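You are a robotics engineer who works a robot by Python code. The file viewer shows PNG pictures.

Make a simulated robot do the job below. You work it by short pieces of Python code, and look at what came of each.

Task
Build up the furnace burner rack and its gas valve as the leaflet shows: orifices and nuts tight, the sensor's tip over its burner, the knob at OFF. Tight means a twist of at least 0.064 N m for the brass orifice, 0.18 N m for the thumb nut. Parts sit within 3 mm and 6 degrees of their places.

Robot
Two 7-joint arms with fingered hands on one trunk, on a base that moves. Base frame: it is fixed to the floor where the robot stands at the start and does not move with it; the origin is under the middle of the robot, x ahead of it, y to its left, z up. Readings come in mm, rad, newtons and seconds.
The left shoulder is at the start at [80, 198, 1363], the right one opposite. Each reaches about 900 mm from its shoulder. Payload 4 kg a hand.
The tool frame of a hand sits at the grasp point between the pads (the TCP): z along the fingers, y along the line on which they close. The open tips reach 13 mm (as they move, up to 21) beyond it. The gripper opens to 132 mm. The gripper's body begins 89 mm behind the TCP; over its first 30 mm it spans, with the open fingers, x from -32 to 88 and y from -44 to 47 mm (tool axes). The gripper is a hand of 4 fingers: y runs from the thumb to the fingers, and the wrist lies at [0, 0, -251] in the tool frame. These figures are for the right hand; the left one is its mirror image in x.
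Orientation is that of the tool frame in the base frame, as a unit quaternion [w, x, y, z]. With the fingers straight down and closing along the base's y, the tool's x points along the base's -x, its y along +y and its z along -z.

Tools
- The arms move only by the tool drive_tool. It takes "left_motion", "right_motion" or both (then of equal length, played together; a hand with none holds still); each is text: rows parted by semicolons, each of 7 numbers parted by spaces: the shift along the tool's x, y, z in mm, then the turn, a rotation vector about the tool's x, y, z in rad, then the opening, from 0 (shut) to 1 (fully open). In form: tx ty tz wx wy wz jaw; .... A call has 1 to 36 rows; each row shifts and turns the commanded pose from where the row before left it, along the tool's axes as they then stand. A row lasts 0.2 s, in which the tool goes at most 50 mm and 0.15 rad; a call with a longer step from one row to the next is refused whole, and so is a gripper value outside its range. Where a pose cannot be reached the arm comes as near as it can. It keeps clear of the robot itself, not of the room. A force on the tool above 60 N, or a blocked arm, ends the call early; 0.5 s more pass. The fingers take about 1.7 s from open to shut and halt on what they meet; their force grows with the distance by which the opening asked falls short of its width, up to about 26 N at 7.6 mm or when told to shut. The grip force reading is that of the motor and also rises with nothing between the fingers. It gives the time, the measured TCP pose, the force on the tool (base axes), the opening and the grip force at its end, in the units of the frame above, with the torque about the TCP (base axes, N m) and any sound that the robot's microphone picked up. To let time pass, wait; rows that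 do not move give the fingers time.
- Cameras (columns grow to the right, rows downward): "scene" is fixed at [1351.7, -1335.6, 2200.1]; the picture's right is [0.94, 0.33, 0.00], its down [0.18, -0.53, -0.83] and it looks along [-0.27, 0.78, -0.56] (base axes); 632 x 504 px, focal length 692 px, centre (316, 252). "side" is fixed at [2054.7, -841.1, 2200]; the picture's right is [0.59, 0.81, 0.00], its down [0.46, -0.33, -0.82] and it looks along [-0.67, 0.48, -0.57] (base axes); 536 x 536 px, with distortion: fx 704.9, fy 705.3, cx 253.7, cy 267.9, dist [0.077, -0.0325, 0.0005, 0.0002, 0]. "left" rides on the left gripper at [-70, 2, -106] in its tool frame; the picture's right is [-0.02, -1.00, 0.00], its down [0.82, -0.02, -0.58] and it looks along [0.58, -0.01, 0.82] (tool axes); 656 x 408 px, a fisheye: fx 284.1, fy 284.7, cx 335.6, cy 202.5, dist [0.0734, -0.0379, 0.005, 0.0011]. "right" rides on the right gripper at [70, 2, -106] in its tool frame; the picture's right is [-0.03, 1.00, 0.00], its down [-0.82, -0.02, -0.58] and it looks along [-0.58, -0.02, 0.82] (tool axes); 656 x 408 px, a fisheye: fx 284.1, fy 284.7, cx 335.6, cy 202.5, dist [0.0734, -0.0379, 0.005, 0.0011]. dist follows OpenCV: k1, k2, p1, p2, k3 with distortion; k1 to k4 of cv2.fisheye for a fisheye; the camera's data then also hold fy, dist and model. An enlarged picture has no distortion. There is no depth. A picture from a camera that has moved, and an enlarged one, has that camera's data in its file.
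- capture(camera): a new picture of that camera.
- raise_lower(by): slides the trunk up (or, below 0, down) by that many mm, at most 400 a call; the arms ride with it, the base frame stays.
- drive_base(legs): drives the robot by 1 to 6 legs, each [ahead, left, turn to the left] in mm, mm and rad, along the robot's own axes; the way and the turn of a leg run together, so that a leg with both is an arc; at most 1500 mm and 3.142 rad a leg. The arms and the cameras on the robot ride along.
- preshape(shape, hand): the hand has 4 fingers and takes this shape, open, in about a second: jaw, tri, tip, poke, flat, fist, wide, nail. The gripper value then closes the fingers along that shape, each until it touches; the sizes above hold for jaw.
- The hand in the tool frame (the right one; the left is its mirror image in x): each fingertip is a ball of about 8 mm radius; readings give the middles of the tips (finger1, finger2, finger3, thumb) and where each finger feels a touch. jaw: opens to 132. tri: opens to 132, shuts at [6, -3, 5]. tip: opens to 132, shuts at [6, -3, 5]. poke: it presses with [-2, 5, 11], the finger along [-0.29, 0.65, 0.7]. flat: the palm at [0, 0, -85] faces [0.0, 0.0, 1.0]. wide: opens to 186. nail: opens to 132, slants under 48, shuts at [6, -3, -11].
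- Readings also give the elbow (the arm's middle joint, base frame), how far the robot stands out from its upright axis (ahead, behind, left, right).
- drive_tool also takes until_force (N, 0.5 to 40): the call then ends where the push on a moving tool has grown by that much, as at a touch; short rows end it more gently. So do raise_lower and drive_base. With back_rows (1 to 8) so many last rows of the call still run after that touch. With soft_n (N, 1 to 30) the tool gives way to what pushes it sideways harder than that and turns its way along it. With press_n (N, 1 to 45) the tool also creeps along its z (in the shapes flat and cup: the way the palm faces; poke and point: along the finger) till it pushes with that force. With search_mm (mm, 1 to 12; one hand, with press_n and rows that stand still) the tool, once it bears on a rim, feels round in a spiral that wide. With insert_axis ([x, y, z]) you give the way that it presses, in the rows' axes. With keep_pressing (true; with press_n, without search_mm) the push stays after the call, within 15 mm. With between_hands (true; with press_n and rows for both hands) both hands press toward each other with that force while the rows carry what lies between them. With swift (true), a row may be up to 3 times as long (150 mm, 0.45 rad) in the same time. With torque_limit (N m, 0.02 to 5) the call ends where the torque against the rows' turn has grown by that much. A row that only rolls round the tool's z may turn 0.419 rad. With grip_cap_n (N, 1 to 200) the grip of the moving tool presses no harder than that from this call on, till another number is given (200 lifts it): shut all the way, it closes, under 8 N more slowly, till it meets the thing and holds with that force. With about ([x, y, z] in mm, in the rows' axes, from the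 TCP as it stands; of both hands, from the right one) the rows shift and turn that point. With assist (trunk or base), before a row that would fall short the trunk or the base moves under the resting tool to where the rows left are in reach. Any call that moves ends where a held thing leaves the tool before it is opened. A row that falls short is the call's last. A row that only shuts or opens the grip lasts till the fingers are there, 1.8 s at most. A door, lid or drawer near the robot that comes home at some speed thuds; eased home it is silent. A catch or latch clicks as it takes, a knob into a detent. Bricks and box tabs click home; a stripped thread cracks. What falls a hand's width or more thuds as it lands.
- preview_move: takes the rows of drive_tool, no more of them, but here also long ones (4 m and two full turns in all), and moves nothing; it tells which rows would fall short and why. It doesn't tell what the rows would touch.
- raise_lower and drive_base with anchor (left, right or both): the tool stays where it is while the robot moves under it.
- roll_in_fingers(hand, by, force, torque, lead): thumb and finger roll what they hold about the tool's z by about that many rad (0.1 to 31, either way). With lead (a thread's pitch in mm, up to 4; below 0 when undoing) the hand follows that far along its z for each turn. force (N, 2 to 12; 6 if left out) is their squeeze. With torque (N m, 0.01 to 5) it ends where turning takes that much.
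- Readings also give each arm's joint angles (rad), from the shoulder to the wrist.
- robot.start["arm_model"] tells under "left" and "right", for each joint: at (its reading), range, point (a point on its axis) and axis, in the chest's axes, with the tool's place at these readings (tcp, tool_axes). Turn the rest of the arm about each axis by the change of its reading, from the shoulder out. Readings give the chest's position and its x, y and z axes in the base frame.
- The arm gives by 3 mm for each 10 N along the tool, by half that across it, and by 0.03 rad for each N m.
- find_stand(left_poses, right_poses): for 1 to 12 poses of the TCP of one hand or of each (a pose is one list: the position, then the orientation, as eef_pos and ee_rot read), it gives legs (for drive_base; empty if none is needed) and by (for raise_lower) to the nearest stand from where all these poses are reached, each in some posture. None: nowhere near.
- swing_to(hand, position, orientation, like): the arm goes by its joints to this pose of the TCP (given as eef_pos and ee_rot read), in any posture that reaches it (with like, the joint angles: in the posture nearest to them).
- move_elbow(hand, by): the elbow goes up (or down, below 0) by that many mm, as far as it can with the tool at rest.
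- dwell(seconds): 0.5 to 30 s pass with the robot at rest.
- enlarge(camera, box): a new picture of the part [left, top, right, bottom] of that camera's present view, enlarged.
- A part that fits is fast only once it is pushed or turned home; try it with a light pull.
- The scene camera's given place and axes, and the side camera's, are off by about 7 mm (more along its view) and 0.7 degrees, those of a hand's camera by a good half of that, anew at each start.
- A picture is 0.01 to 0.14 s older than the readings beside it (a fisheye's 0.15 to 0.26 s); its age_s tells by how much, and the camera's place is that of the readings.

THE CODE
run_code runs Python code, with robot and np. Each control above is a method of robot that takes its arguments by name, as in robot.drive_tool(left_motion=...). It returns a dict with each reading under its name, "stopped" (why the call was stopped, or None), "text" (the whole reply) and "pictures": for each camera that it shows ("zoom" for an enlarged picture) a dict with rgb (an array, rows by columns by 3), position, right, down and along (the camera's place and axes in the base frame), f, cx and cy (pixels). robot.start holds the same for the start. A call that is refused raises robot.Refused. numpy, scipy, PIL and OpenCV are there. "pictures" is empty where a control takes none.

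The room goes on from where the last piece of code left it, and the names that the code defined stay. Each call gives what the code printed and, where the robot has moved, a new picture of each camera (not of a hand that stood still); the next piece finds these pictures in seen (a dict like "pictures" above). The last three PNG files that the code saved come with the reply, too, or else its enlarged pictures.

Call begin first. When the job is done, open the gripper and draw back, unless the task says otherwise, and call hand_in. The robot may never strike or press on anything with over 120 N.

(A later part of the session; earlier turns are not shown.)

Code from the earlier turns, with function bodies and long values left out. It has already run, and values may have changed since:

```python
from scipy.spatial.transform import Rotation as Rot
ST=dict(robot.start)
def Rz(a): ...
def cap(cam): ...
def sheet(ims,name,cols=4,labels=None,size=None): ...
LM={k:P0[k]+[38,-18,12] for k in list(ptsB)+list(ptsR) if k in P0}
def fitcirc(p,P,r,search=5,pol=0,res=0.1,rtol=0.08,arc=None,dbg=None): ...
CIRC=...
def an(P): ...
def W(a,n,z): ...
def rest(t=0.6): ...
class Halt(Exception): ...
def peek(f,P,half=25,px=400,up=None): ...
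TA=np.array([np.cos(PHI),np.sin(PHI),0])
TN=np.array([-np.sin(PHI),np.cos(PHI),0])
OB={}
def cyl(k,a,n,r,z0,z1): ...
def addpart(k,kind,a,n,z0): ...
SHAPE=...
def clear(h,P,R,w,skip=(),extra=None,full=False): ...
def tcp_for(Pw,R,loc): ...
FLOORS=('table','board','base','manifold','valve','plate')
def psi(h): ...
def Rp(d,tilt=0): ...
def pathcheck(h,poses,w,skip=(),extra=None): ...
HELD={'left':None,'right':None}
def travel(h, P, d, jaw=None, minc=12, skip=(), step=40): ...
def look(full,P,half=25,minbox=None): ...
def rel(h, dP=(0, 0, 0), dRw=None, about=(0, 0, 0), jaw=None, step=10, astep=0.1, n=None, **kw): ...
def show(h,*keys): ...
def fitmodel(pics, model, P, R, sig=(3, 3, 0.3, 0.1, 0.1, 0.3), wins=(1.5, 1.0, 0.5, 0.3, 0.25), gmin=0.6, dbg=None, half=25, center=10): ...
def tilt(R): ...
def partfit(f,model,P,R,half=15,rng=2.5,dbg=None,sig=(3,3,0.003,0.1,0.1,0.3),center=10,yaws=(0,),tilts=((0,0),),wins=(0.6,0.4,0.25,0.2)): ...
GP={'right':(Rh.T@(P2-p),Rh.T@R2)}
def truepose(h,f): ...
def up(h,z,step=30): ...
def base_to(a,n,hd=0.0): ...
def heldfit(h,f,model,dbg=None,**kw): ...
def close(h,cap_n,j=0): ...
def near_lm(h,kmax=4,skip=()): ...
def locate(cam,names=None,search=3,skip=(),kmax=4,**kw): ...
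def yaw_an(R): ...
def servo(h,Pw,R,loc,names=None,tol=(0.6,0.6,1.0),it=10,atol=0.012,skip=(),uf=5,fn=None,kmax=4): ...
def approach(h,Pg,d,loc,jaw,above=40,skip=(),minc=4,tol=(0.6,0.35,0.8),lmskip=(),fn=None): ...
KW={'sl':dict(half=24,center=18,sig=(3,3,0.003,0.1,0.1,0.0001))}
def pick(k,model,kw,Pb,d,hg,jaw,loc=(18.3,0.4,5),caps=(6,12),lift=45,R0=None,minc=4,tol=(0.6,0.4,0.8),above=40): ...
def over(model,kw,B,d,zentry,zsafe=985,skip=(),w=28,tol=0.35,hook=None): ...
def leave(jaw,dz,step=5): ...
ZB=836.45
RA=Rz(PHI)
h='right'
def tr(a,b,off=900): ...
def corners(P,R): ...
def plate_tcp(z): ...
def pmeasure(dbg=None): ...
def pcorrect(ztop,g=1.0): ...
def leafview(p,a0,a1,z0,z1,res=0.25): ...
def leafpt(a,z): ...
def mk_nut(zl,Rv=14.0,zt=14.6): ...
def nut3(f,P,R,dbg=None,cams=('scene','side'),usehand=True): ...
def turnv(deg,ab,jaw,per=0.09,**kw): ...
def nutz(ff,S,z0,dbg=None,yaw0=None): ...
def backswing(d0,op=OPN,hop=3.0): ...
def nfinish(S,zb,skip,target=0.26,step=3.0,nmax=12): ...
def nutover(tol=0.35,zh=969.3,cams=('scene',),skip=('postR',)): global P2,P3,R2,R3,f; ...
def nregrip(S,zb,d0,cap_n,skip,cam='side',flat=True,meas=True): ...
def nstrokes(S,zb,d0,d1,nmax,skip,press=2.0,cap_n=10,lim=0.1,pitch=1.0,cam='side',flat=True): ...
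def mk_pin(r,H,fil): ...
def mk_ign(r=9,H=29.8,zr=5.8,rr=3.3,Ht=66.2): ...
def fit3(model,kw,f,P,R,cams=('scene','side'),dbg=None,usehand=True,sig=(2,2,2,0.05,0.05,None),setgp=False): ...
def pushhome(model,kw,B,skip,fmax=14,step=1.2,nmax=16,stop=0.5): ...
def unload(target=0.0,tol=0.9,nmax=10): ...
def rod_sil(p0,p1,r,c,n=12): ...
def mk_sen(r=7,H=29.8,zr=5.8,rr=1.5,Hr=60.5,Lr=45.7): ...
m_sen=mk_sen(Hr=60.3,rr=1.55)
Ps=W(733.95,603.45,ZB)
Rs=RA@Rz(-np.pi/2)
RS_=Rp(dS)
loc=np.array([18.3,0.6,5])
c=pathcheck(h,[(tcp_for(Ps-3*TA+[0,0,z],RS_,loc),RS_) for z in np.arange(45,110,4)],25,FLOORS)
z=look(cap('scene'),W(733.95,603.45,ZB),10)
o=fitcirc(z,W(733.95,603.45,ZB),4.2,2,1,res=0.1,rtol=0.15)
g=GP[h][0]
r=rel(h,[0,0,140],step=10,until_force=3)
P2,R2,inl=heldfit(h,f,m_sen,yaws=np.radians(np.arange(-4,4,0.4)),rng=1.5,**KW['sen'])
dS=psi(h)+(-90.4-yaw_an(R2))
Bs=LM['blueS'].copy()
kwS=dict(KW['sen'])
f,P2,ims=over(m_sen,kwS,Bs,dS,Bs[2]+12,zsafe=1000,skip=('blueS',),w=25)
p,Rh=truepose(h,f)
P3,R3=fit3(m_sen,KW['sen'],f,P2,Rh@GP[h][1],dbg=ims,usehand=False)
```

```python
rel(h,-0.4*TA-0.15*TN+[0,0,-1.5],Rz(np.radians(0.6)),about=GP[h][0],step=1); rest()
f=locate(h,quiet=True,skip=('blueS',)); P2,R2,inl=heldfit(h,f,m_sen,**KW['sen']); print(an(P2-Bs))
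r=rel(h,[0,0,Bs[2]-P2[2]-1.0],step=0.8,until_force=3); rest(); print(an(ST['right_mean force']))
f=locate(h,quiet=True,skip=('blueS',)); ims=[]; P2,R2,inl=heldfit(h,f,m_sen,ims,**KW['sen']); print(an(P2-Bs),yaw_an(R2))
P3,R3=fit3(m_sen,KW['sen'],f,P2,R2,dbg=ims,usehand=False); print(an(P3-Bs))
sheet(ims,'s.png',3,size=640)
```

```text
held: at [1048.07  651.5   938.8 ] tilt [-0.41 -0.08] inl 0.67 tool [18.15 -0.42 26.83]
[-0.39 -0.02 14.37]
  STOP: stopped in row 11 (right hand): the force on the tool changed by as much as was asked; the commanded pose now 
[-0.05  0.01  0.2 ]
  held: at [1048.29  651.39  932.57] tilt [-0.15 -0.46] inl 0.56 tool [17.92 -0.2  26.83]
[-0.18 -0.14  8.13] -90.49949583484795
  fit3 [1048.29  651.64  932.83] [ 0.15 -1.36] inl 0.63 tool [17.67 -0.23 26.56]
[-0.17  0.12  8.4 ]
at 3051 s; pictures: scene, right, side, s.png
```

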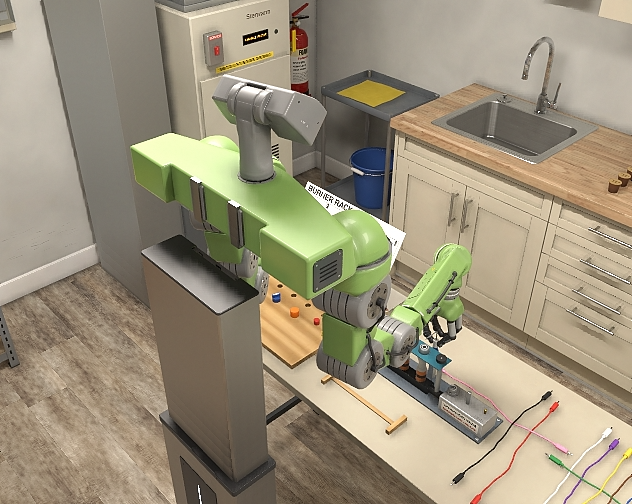

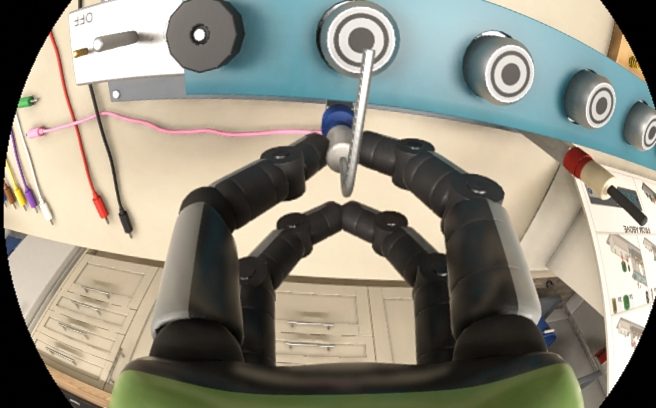

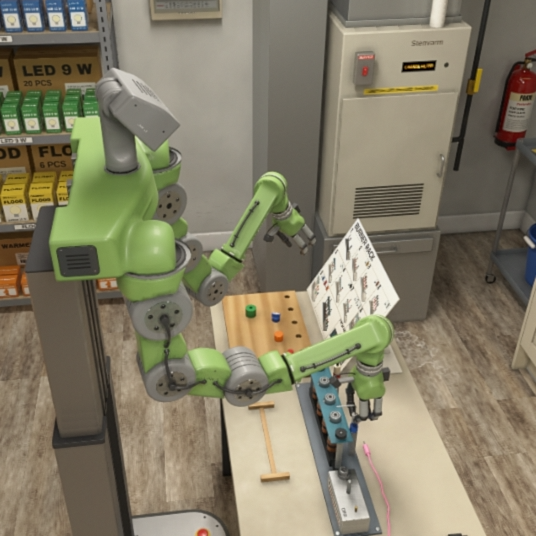

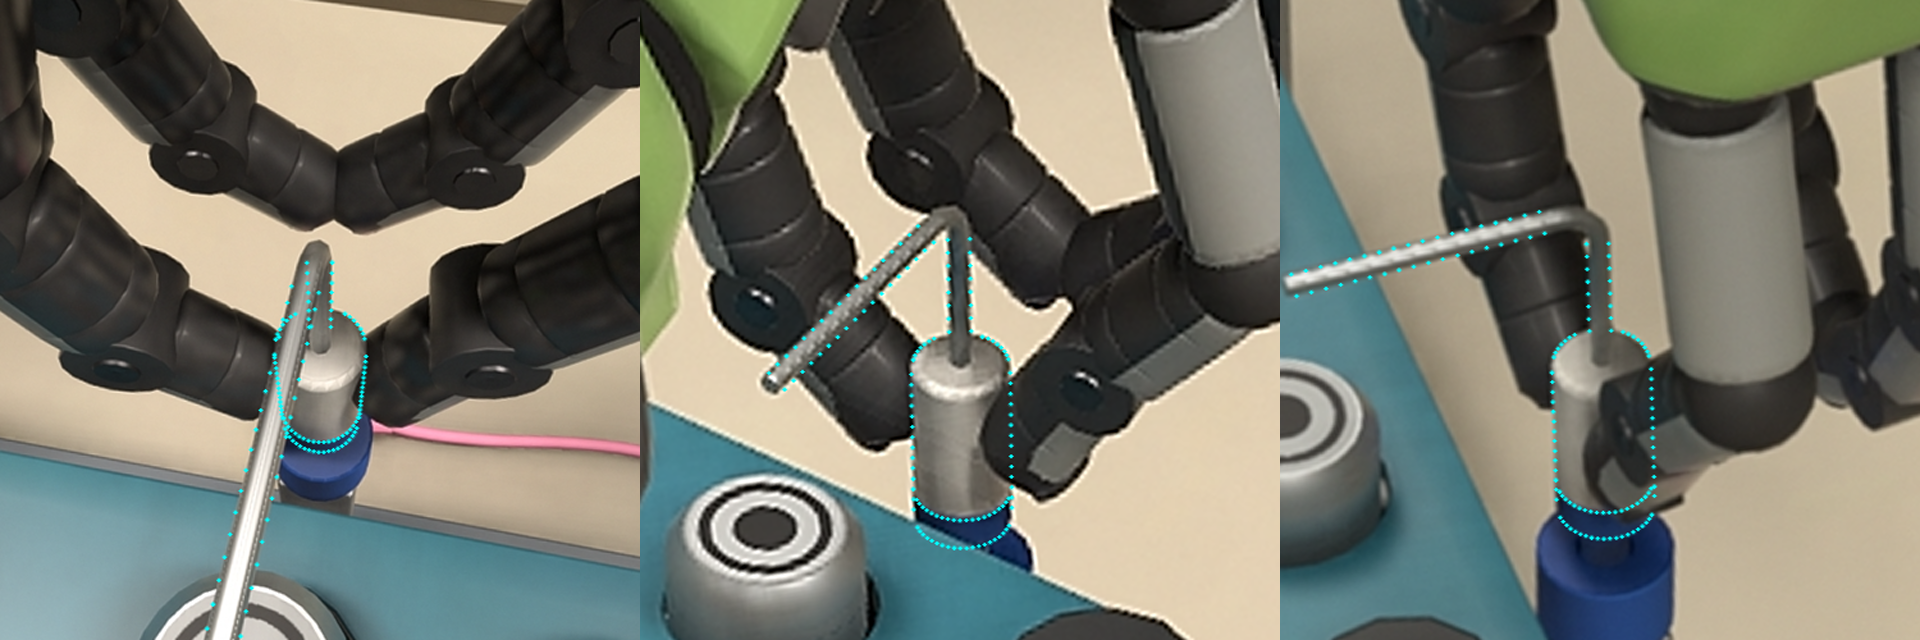

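```python
def pushhome(model,kw,B,skip,fmax=14,step=1.2,nmax=16,cams=(),tmax=4):
    snapped=False
    for i in range(nmax):
        r=rel(h,[0,0,-step],step=0.6); tx=r['text']; rest(0.5); tx+=ST['text']; F=an(ST['right_mean force'])
        snapped|=('snap' in tx or 'click' in tx)
        f=locate(h,quiet=True,skip=skip,kmax=3); p,Rh=truepose(h,f)
        kw2=dict(kw); kw2['sig']=(3,3,0.6,0.1,0.1,kw['sig'][5])
        P2,R2,inl=partfit(f,model,p+Rh@GP[h][0],Rh@GP[h][1],**kw2)
        print('  F',F,'part',an(P2-B),'tilt',tilt(R2),'yaw %.1f'%yaw_an(R2),'inl %.2f'%inl,'toolz %.2f'%(Rh.T@(P2-p))[2],'snapped' if snapped else '')
        if inl>0.55: GP[h]=(Rh.T@(P2-p),Rh.T@R2)
        if F[2]>fmax or (snapped and F[2]>9.5) or np.linalg.norm(tilt(R2))>tmax or np.linalg.norm(F[:2])>5: break
    return f,P2,R2
rel(h,0.3*TN,step=1)
f,P2,R2=pushhome(m_sen,KW['sen'],Bs,('blueS',),fmax=13,step=1.5,nmax=12)
ims=[]; P3,R3=fit3(m_sen,KW['sen'],f,P2,R2,dbg=ims); print(an(P3-Bs),yaw_an(R3)); sheet(ims,'s.png',3,size=640)
```

```text
F [-0.09 -0.06  3.66] part [-0.39  0.72  6.2 ] tilt [-1.04  1.49] yaw -90.4 inl 0.62 toolz 28.20 
  F [ 0.27 -0.35  3.11] part [-0.44  0.81  3.62] tilt [-1.16  1.74] yaw -90.2 inl 0.62 toolz 28.93 
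  F [-0.14 -0.02  4.81] part [-0.5   1.14  2.21] tilt [-1.02  2.73] yaw -90.2 inl 0.64 toolz 29.53 
  F [ 0.31 -0.37  5.51] part [-0.35  0.91  2.  ] tilt [-1.27  1.53] yaw -90.3 inl 0.63 toolz 29.57 
  F [ 0.27 -0.22  7.68] part [-0.29  1.08  1.49] tilt [-1.1   2.48] yaw -90.3 inl 0.61 toolz 29.34 
  F [ 0.65 -0.09  8.34] part [-0.34  0.91  1.09] tilt [-1.4   2.22] yaw -90.2 inl 0.61 toolz 29.22 
  F [ 1.15  0.27 10.22] part [-0.38  0.92  0.45] tilt [-1.46  2.44] yaw -90.2 inl 0.65 toolz 28.97 
  !! heard: snap
  F [1.07 0.42 7.99] part [-0.46  1.05 -2.67] tilt [-1.09  1.78] yaw -90.4 inl 0.65 toolz 28.79 snapped
  F [ 0.45 -0.71  8.71] part [-0.41  0.97 -2.69] tilt [-0.63  1.7 ] yaw -90.4 inl 0.68 toolz 28.27 snapped
  F [ 1.5  -0.36 11.78] part [-0.17  0.75 -1.93] tilt [-0.58  1.14] yaw -90.5 inl 0.69 toolz 27.43 snapped
  fit3 [1048.35  651.89  924.04] [-0.37 -0.25] inl 0.61 tool [18.07 -0.59 25.89]
[-0.11  0.37 -0.39] -90.81424156413244
at 3065 s; pictures: scene, right, side, s.png
```

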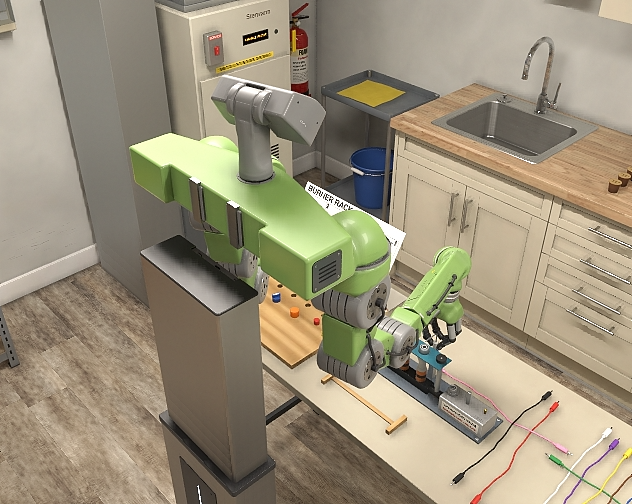

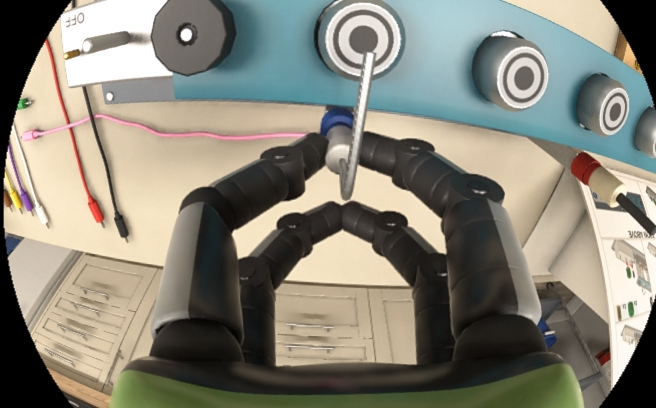

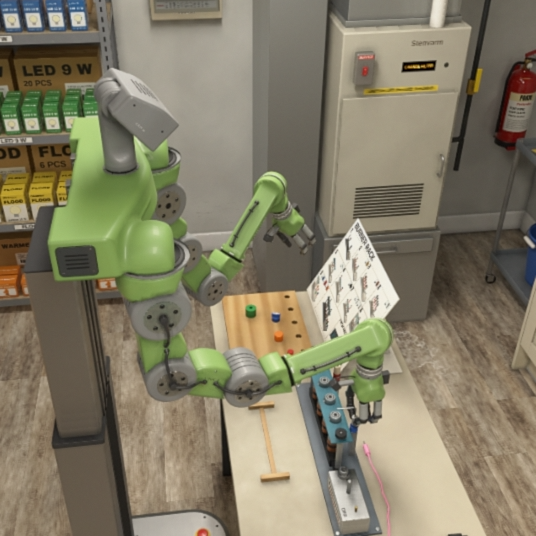

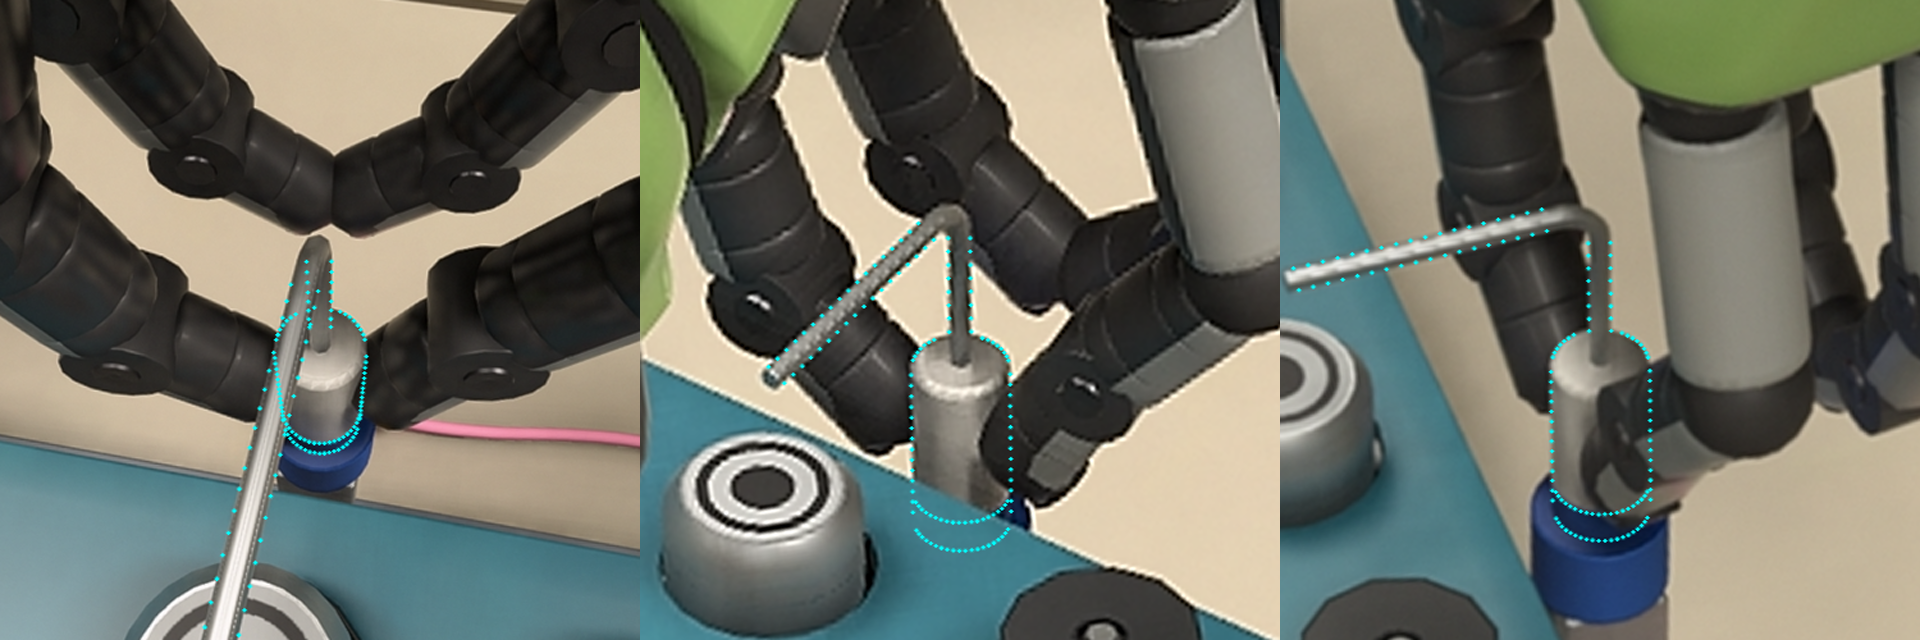

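```python
unload(); unload(-2.5,0.8)
f=locate(h,quiet=True,skip=('blueS',)); P3,R3=fit3(m_sen,KW['sen'],f,Bs,R3); print(an(P3-Bs))
unload()
leave(0.2,80); CIRC_OLD['blueS']=CIRC.pop('blueS')
SHAPE['sen']=[(7,0,30),(2,30,62)]; addpart('sen','sen',1048.46,651.52,924.4)
for n_ in np.arange(604,652,3.5): cyl('sen',1048.2,n_,2.2,982.5,987)
ims=[]; f=locate(h,quiet=True,skip=('b4',)); P3,R3=fit3(m_sen,KW['sen'],f,Bs,R3,dbg=ims); print(an(P3-Bs),yaw_an(R3),'tip',an(P3+R3@np.array([45.7,0,60.3])),'burner',an(LM['b4'])); sheet(ims,'s.png',3,size=640)
```

```text
Fz -0.1 [-0.65  0.68 -0.09]
  Fz -2.8 [ 0.58 -0.34 -2.81]
  fit3 [1048.2   651.71  924.07] [-0.36 -0.53] inl 0.57 tool [17.99 -0.49 27.02]
[-0.27  0.19 -0.36]
  Fz -0.6 [ 0.26  0.77 -0.64]
  fit3 [1048.35  651.56  924.41] [-0.44 -0.79] inl 0.67 tool [ 17.4   -2.07 104.58]
[-0.11  0.03 -0.02] -91.01096909500824 tip [1047.08  605.03  984.06] burner [1047.36  603.66  966.15]
at 3081 s; pictures: scene, right, side, s.png
```

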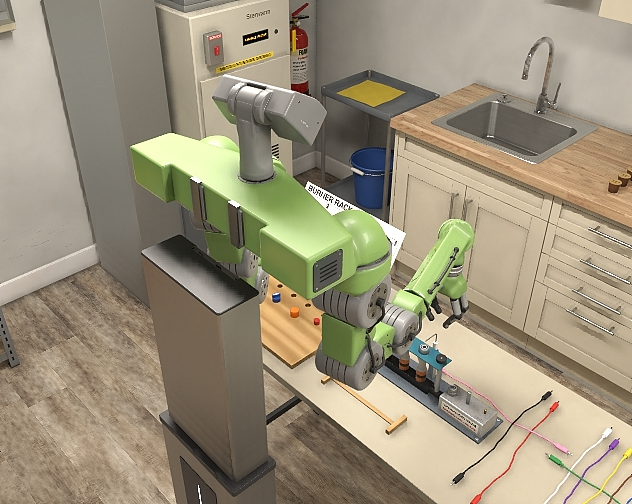

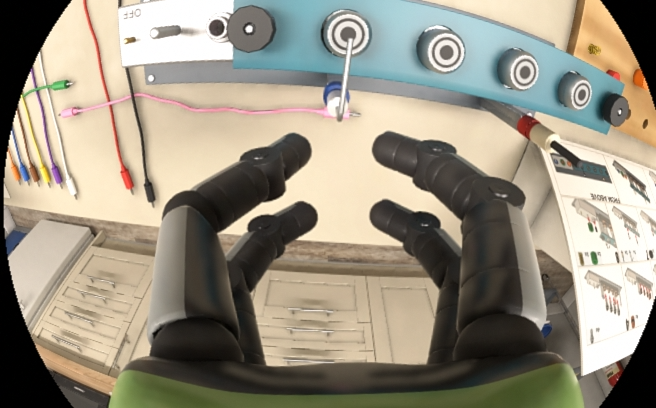

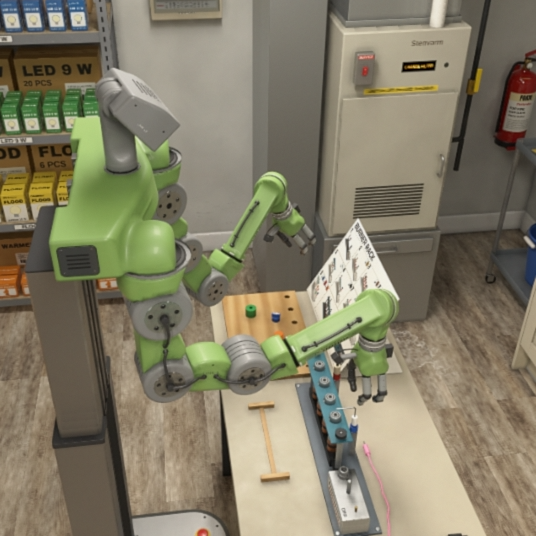

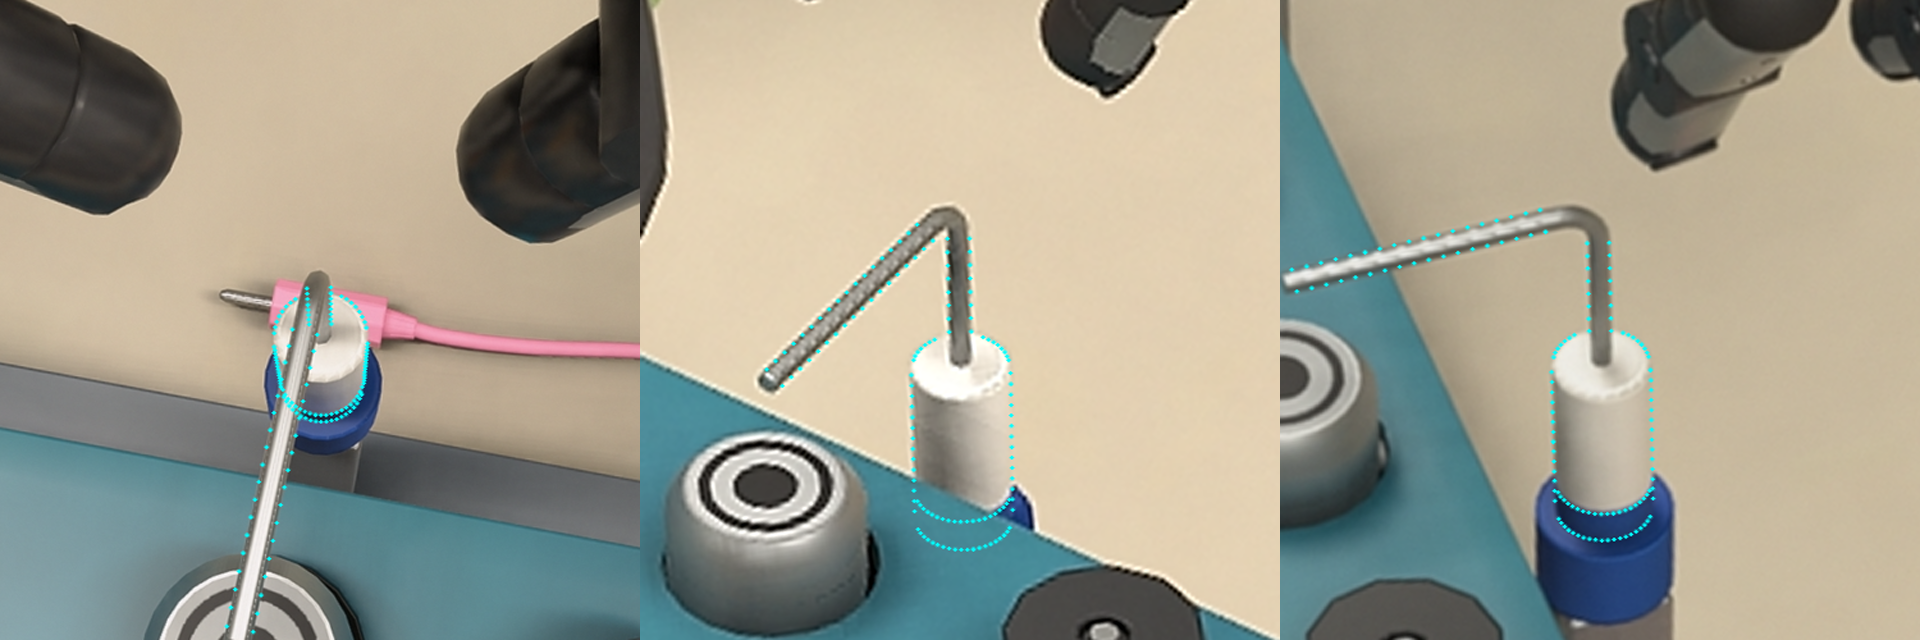

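```python
print(OB['reg'],OB['stem'],OB['shaft'],OB['valve'])
travel(h,W(1040,560,1045),0); base_to(720,135)
travel(h,W(690,570,1020),0,jaw=0.6); travel(h,W(680,570,935),0); rest(); f=locate(h,quiet=True); print(f['n'],near_lm(h,6))
ims=[]
for P,hf in((W(733.7,543.3,843),14),(W(683,564.3,844),14),(W(609.3,542,846),19)):
    for ff in(f,cap('scene'),cap('side')):
        q=peek(ff,P,hf,520); ims.append(q['rgb'] if q else np.zeros((520,520,3),np.uint8))
sheet(ims,'r.png',3)
```

```text
[('c', np.float64(1149.9418655978593), np.float64(602.7074755625636), 14, 820, 898)] [('c', np.float64(1197.3807549145808), np.float64(603.4917992632884), 5, 820, 916)] [('c', np.float64(1248.0654491090197), np.float64(607.2988656098704), 3.5, 820, 891)] [('b', 1128, 1268, 574, 632, 800, 876.3)]
  base [720.96 140.78   0.  ] 0.007 None
4 ['hI', 'boltFL', 'h2', 'h1']
at 3087 s; pictures: scene, right, left, side, r.png
```

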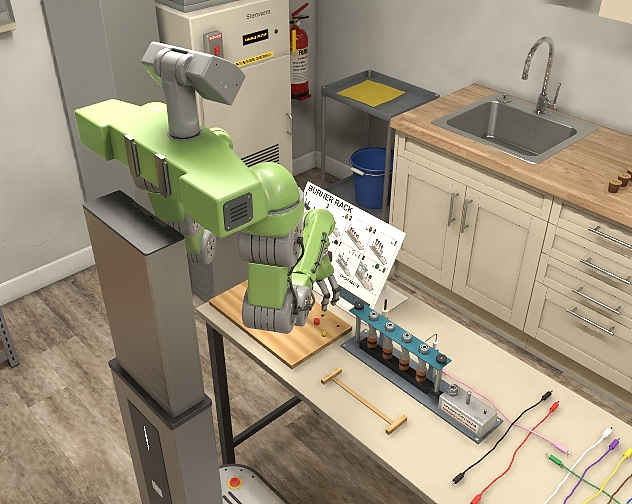

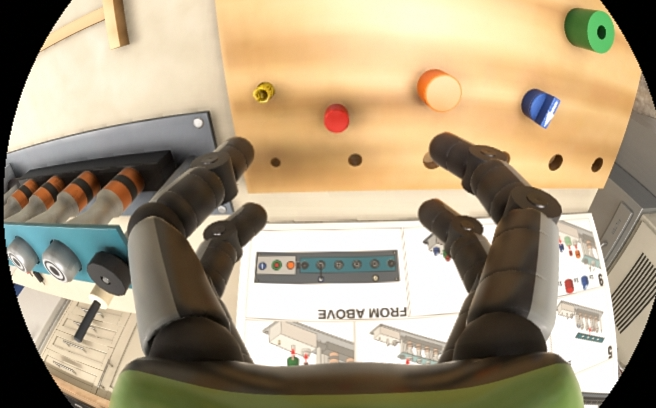

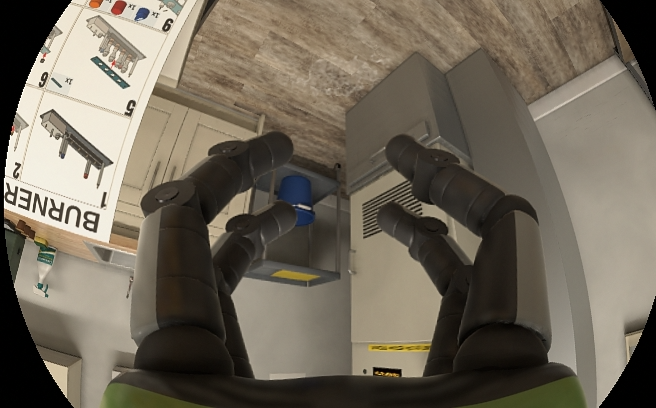

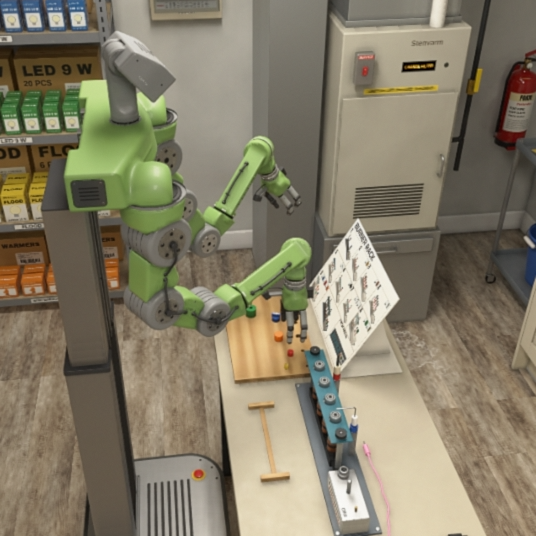

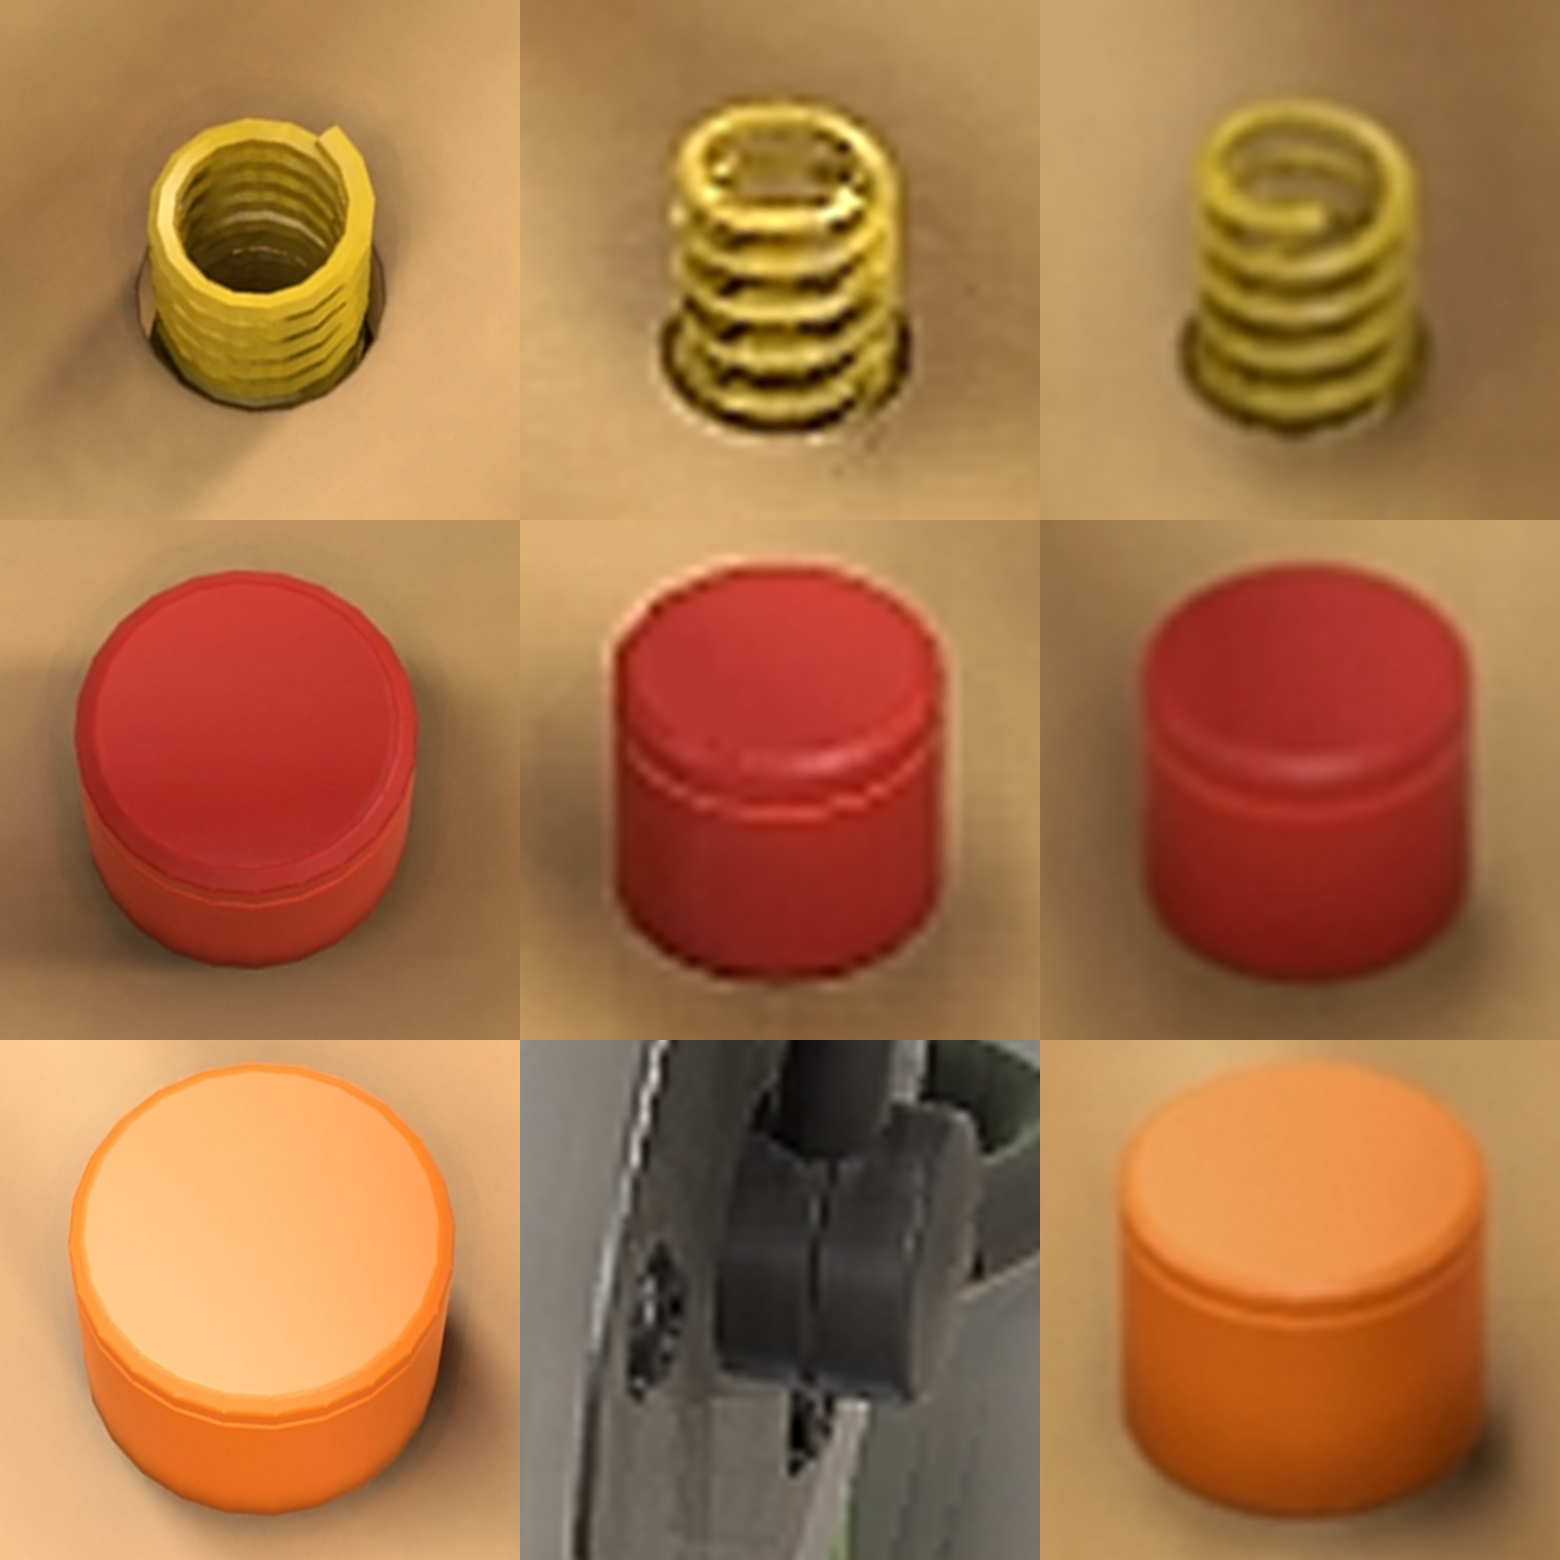

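```python
OB['reg']=[]; cyl('reg',1150.33,603.57,13.5,820,886.6); cyl('reg',1150.33,603.57,9.8,820,896.3)
OB['stem']=[]; cyl('stem',1198.3,603.7,5,820,916.4); OB['shaft']=[]; cyl('shaft',1248.2,607.7,3,820,890.7)
print(OB['postR'])
def scan(Pw,w,loc,rng,tl=0,skip=(),zs=(0,10,25,45),wmin=0):
    s=''
    for d in rng:
        R=Rp(d)@Rot.from_rotvec([0,np.radians(tl),0]).as_matrix()
        k,c=min([clear(h,tcp_for(Pw+[0,0,z],R,loc),R,w,skip=skip) for z in zs]+[clear(h,tcp_for(Pw,R,loc),R,wmin,skip=tuple(skip)+('reg','cap'))],key=lambda t:t[1]); s+='%d:%.0f%s '%(d,c,k[:4] if c<7 else '')
    print('w',w,'tilt',tl,s)
loc=(18.3,0.4,5); rng=list(range(-130,-10,10))+list(range(20,170,10))
R_=Rp(90)@Rot.from_rotvec([0,0.3,0]).as_matrix(); print('tool z for psi 90 tilt +0.3:',an(R_[:,2]))
print('spring, no coil')
for tl in(0,-20,-35,20): scan(W(1150.33,603.57,906),20,loc,rng,tl,skip=('reg',))
print('orange, with coil'); OB['coil']=[]; cyl('coil',1198.3,603.7,17,876,904.8)
for tl in(0,-20,-30,-40,-50,15,25): scan(W(1150.33,603.57,901.5),34,loc,rng,tl,skip=('reg',))
OB.pop('coil')
```

```text
[('c', np.float64(1103.8230740072288), np.float64(603.5145841965378), 7.2, 820, 949), ('c', np.float64(1103.8230740072288), np.float64(603.5145841965378), 3.2, 820, 967)]
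tool z for psi 90 tilt +0.3: [ 0.3  -0.   -0.96]
spring, no coil
w 20 tilt 0 -130:-10stem -120:-8stem -110:-5stem -100:-2stem -90:1stem -80:-2stem -70:-5stem -60:-8stem -50:-7stem -40:-9topp -30:-10topp -20:-12topp 20:-12topp 30:-12topp 40:-16nutR 50:-16post 60:-16nutR 70:-12topp 80:-10topp 90:-10topp 100:-10topp 110:-13nutR 120:-15nutR 130:-15post 140:-15nutR 150:-11topp 160:-11topp 
w 20 tilt -20 -130:-11topp -120:-10topp -110:-4topp -100:-1sen -90:-3sen -80:0stem -70:-5topp -60:-8topp -50:-11topp -40:-13nutR -30:-16nutR -20:-17nutR 20:-16nutR 30:-16nutR 40:-15post 50:-15nutR 60:-12nutR 70:-12nutR 80:-10topp 90:-9topp 100:-11topp 110:-12nutR 120:-12nutR 130:-15nutR 140:-15nutR 150:-15nutR 160:-15nutR 
w 20 tilt -35 -130:-16nutR -120:-11nutR -110:-11sen -100:-9sen -90:-13b4 -80:-10b4 -70:-9topp -60:-12nutR -50:-16nutR -40:-16nutR -30:-16nutR -20:-15nutR 20:-16nutR 30:-14nutR 40:-14nutR 50:-11topp 60:-10topp 70:-9topp 80:-9topp 90:-6topp 100:-9topp 110:-9topp 120:-9topp 130:-10topp 140:-10topp 150:-11nutR 160:-14nutR 
w 20 tilt 20 -130:-12stem -120:-11stem -110:-6stem -100:-1stem -90:3stem -80:-2stem -70:-8stem -60:-11stem -50:-9stem -40:-2stem -30:-7topp -20:-10topp 20:-17nutR 30:-16nutR 40:-13nutR 50:-14nutR 60:-14post 70:-11topp 80:-11topp 90:-9topp 100:-10topp 110:-12topp 120:-16nutR 130:-16nutR 140:-14nutR 150:-15nutR 160:-16nutR 
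orange, with coil
w 34 tilt 0 -130:-13stem -120:-11coil -110:-11coil -100:-11coil -90:-11coil -80:-11coil -70:-11coil -60:-11coil -50:-13stem -40:-11coil -30:-12topp -20:-12topp 20:-12topp 30:-12topp 40:-17nutR 50:-16nutR 60:-12post 70:-10topp 80:-10topp 90:-8topp 100:-10topp 110:-10topp 120:-14nutR 130:-15post 140:-15nutR 150:-11topp 160:-11topp 
w 34 tilt -20 -130:-10topp -120:-9topp -110:-5topp -100:-3sen -90:-5sen -80:0topp -70:-6topp -60:-11topp -50:-12topp -40:-15nutR -30:-15nutR -20:-16nutR 20:-16nutR 30:-16nutR 40:-14nutR 50:-15nutR 60:-15nutR 70:-10topp 80:-7topp 90:-5topp 100:-10topp 110:-10topp 120:-15nutR 130:-15nutR 140:-16nutR 150:-16nutR 160:-16nutR 
w 34 tilt -30 -130:-16nutR -120:-11topp -110:-13sen -100:-15sen -90:-14sen -80:-7b4 -70:-10topp -60:-11topp -50:-15nutR -40:-15nutR -30:-16post -20:-16nutR 20:-15nutR 30:-15post 40:-15nutR 50:-11topp 60:-10nutR 70:-10topp 80:-9topp 90:-6topp 100:-9topp 110:-11topp 120:-11topp 130:-11nutR 140:-15nutR 150:-16nutR 160:-15nutR 
w 34 tilt -40 -130:-12nutR -120:-10sen -110:-13sen -100:-14topp -90:-16b4 -80:-14topp -70:-12topp -60:-12topp -50:-13nutR -40:-12post -30:-14nutR -20:-15post 20:-15nutR 30:-16nutR 40:-13nutR 50:-11topp 60:-10topp 70:-10topp 80:-8topp 90:-4topp 100:-8topp 110:-10topp 120:-10topp 130:-10topp 140:-12nutR 150:-13nutR 160:-14nutR 
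w 34 tilt -50 -130:-12topp -120:-12topp -110:-12topp -100:-12topp -90:-12b4 -80:-12topp -70:-12topp -60:-12topp -50:-12topp -40:-15post -30:-14nutR -20:-16nutR 20:-14nutR 30:-13nutR 40:-10topp 50:-10topp 60:-8topp 70:-6topp 80:-4topp 90:0topp 100:-4topp 110:-7topp 120:-7topp 130:-9nutR 140:-9nutR 150:-11topp 160:-11topp 
w 34 tilt 15 -130:-18coil -120:-19coil -110:-15coil -100:-13coil -90:-10coil -80:-14coil -70:-14coil -60:-18coil -50:-19coil -40:-14coil -30:-8topp -20:-11topp 20:-15nutR 30:-15nutR 40:-11nutR 50:-14post 60:-14post 70:-10topp 80:-9topp 90:-5topp 100:-11topp 110:-12topp 120:-15post 130:-15nutR 140:-12nutR 150:-16nutR 160:-17nutR 
w 34 tilt 25 -130:-22coil -120:-18coil -110:-17coil -100:-12coil -90:-8coil -80:-14coil -70:-17coil -60:-18coil -50:-21coil -40:-16coil -30:-8coil -20:-9topp 20:-16nutR 30:-17nutR 40:-17nutR 50:-14post 60:-14post 70:-11topp 80:-11topp 90:-3topp 100:-12topp 110:-12topp 120:-14post 130:-14post 140:-15nutR 150:-15nutR 160:-17nutR
at 3087 s; pictures: none, as the robot has not moved
```

```python
def mk_spr(Rh=5.3,rw=0.7,pitch=3.1,nt=3.6,full=False):
    # origin at the centre of the wire's top end level; x toward that end; z up
    def m(c):
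        t=np.arange(0.15,nt*2*np.pi,0.2); X=np.c_[Rh*np.cos(t),-Rh*np.sin(t),-pitch*t/2/np.pi]; T=np.c_[-Rh*np.sin(t),-Rh*np.cos(t),np.full(len(t),-pitch/2/np.pi)]; T/=np.linalg.norm(T,axis=1)[:,None]
        v=c-X; v/=np.linalg.norm(v,axis=1)[:,None]; s=np.cross(T,v); s/=np.linalg.norm(s,axis=1)[:,None]
        rad=np.c_[np.cos(t),-np.sin(t),0*t]; az=c[:2]/np.linalg.norm(c[:2]); near=rad[:,:2]@az; out=np.sign((s*rad).sum(1))[:,None]
        top=t<2*np.pi-0.3; elev=c[2]/np.linalg.norm(c)
        k1=top|((abs(near)<0.35)&(near>-0.2))|((near>0)&(elev<0.8))
        return np.r_[(X+rw*s*out)[k1],(X-rw*s*out)[top]],np.r_[T[k1],T[top]]
    return m
fs=cap('scene'); fd=cap('side'); P=W(733.8,543.3,850.3); pics=[look(ff,P-[0,0,5],16) for ff in(f,fs,fd)]; res=[]
for pitch in(3.0,3.15,3.3):
  for z0 in(849.5,850.3,851):
    P_,R_,inl=fitmodel(pics,mk_spr(pitch=pitch),np.r_[P[:2],z0],RA@Rz(np.radians(-5)),sig=(1,1,1,0.03,0.03,0.1),wins=(0.6,0.4,0.3),center=-5); res.append((round(inl,3),pitch,z0,an(P_),tilt(R_),round(yaw_an(R_),1)))
res.sort(key=lambda t:-t[0]); [print(x) for x in res[:5]]
m_spr=mk_spr(pitch=res[0][1]); ims=[]
Psp,Rsp,inl=fitmodel(pics,m_spr,np.r_[P[:2],res[0][2]],RA@Rz(np.radians(-5)),sig=(1,1,1,0.03,0.03,0.1),wins=(0.6,0.4,0.3),center=-5,half=13,dbg=ims); sheet(ims,'s.png',3,size=600)
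```

```text
(np.float64(0.707), 3.3, 851, array([733.98, 543.51, 850.97]), array([-0.12,  0.38]), np.float64(-13.0))
(np.float64(0.69), 3.3, 850.3, array([733.97, 543.5 , 851.12]), array([-0.37,  0.17]), np.float64(2.3))
(np.float64(0.672), 3.15, 850.3, array([733.99, 543.52, 850.97]), array([-0.68,  0.08]), np.float64(2.6))
(np.float64(0.666), 3.15, 851, array([733.99, 543.53, 850.97]), array([-0.54,  0.38]), np.float64(2.6))
(np.float64(0.631), 3.0, 851, array([734.  , 543.52, 850.9 ]), array([-0.64,  0.41]), np.float64(2.9))
at 3087 s; pictures: s.png
```

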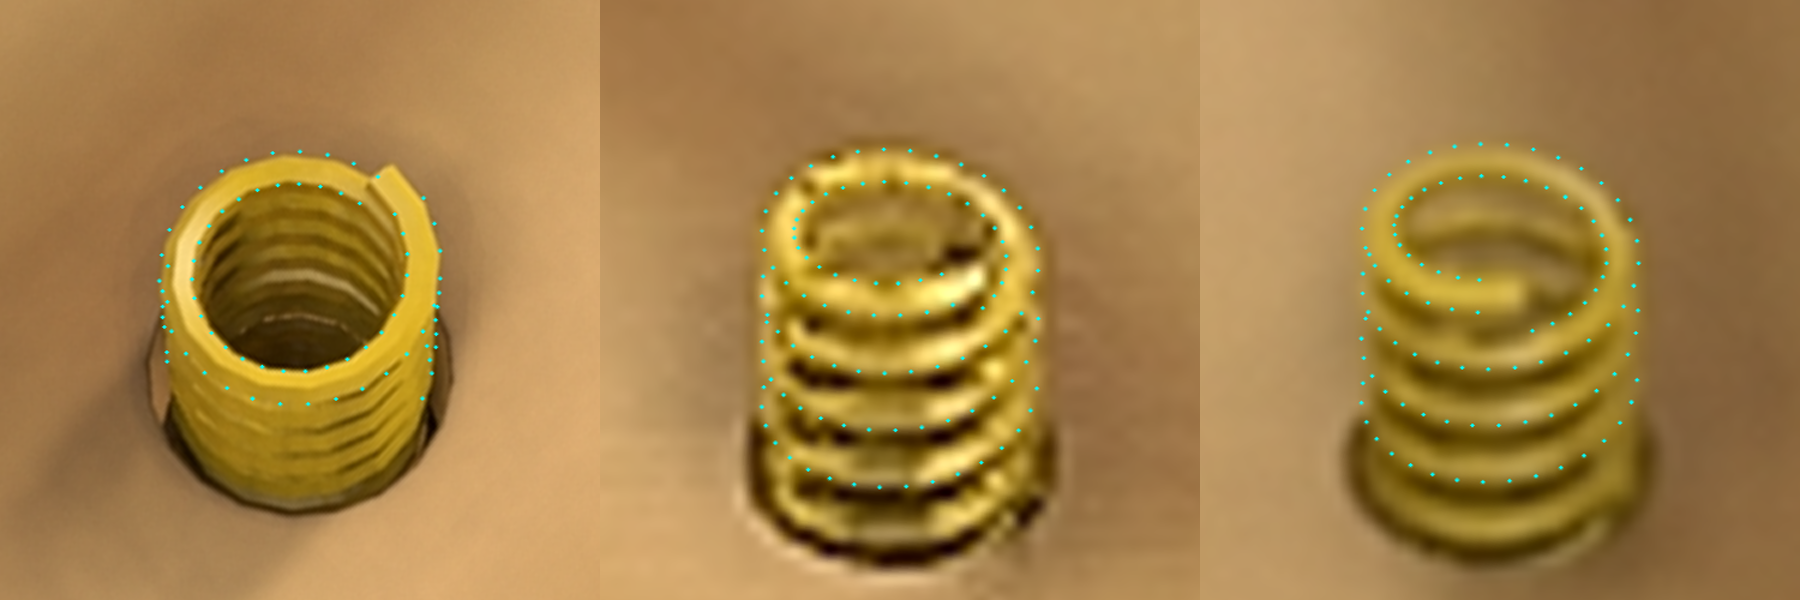

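```python
m_spr=mk_spr(pitch=3.2,Rh=5.25,rw=0.68); KW['spr']=dict(half=13,center=-5,sig=(3,3,0.003,0.1,0.1,0.15))
Psp=W(733.98,543.5,851.0); Rsp=RA.copy(); LM['hS']=W(733.94,603.43,ZB); CIRC['hS']=(4.3,1)
Pg=np.r_[Psp[:2],847.1]; loc=np.array([18.3,0.4,5])
scan(Pg,22,loc,range(-110,100,20),skip=FLOORS+('spring',))
up(h,990); f=approach(h,Pg,-90,loc,0.17,above=40,skip=['spring'],minc=5,tol=(0.5,0.4,0.4))
ims=[]; kw2=dict(KW['spr']); kw2['sig']=(3,3,0.003,0.001,0.001,0.1)
P1,R1,inl=partfit(f,m_spr,Psp,Rsp,dbg=ims,**kw2); p,Rh=truepose(h,f); GP[h]=(Rh.T@(P1-p),Rh.T@R1); print(GP[h][0],inl,an(P1),f['ok']); show(h,'fingertips')
ims+=[peek(cap(c),Pg,30,500)['rgb'] for c in('scene','side')]; sheet(ims,'s.png',3)
```

```text
w 22 tilt 0 -110:6topp -90:10 -70:18 -50:14 -30:7 -10:4topp 10:2red 30:-5red 50:-1red 70:3red 90:-2red 
  descent clearance ('topplate', np.float64(10.220000000000027))
  servo it 0 e(tool) [-0.13 -0.69  0.48] ang [ 5.9  -3.56  6.17] n 1 OK
  servo it 4 e(tool) [0.5  0.11 0.25] ang [-0.72  3.38 -4.38] n 1 OK
[18.76  0.48  1.35] 0.7466666666666667 [734.   543.46 851.  ] True
   force [0.5, 0.4, 1.4] | ft_torque [0.01, -0.01, -0.01] | grip_width 22.5 | gripper_force 0.1 | fingertips [[17.9, 18.3, 4.7], [-18.3, 18.7, 4.4], [-18.4, -18.5, 4.6], [17.8, -19.3, 4.7]] | tcp [753.18 543.4  850.5 ] psi -89.7
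   > right_mean force: [0.07, -0.05, 0.57]
   > right_touch: [[20.2, 17.7, 14.8], -, -, -]
   > stops so far: 2, the hardest at 62 N
at 3098 s; pictures: scene, right, side, s.png
```

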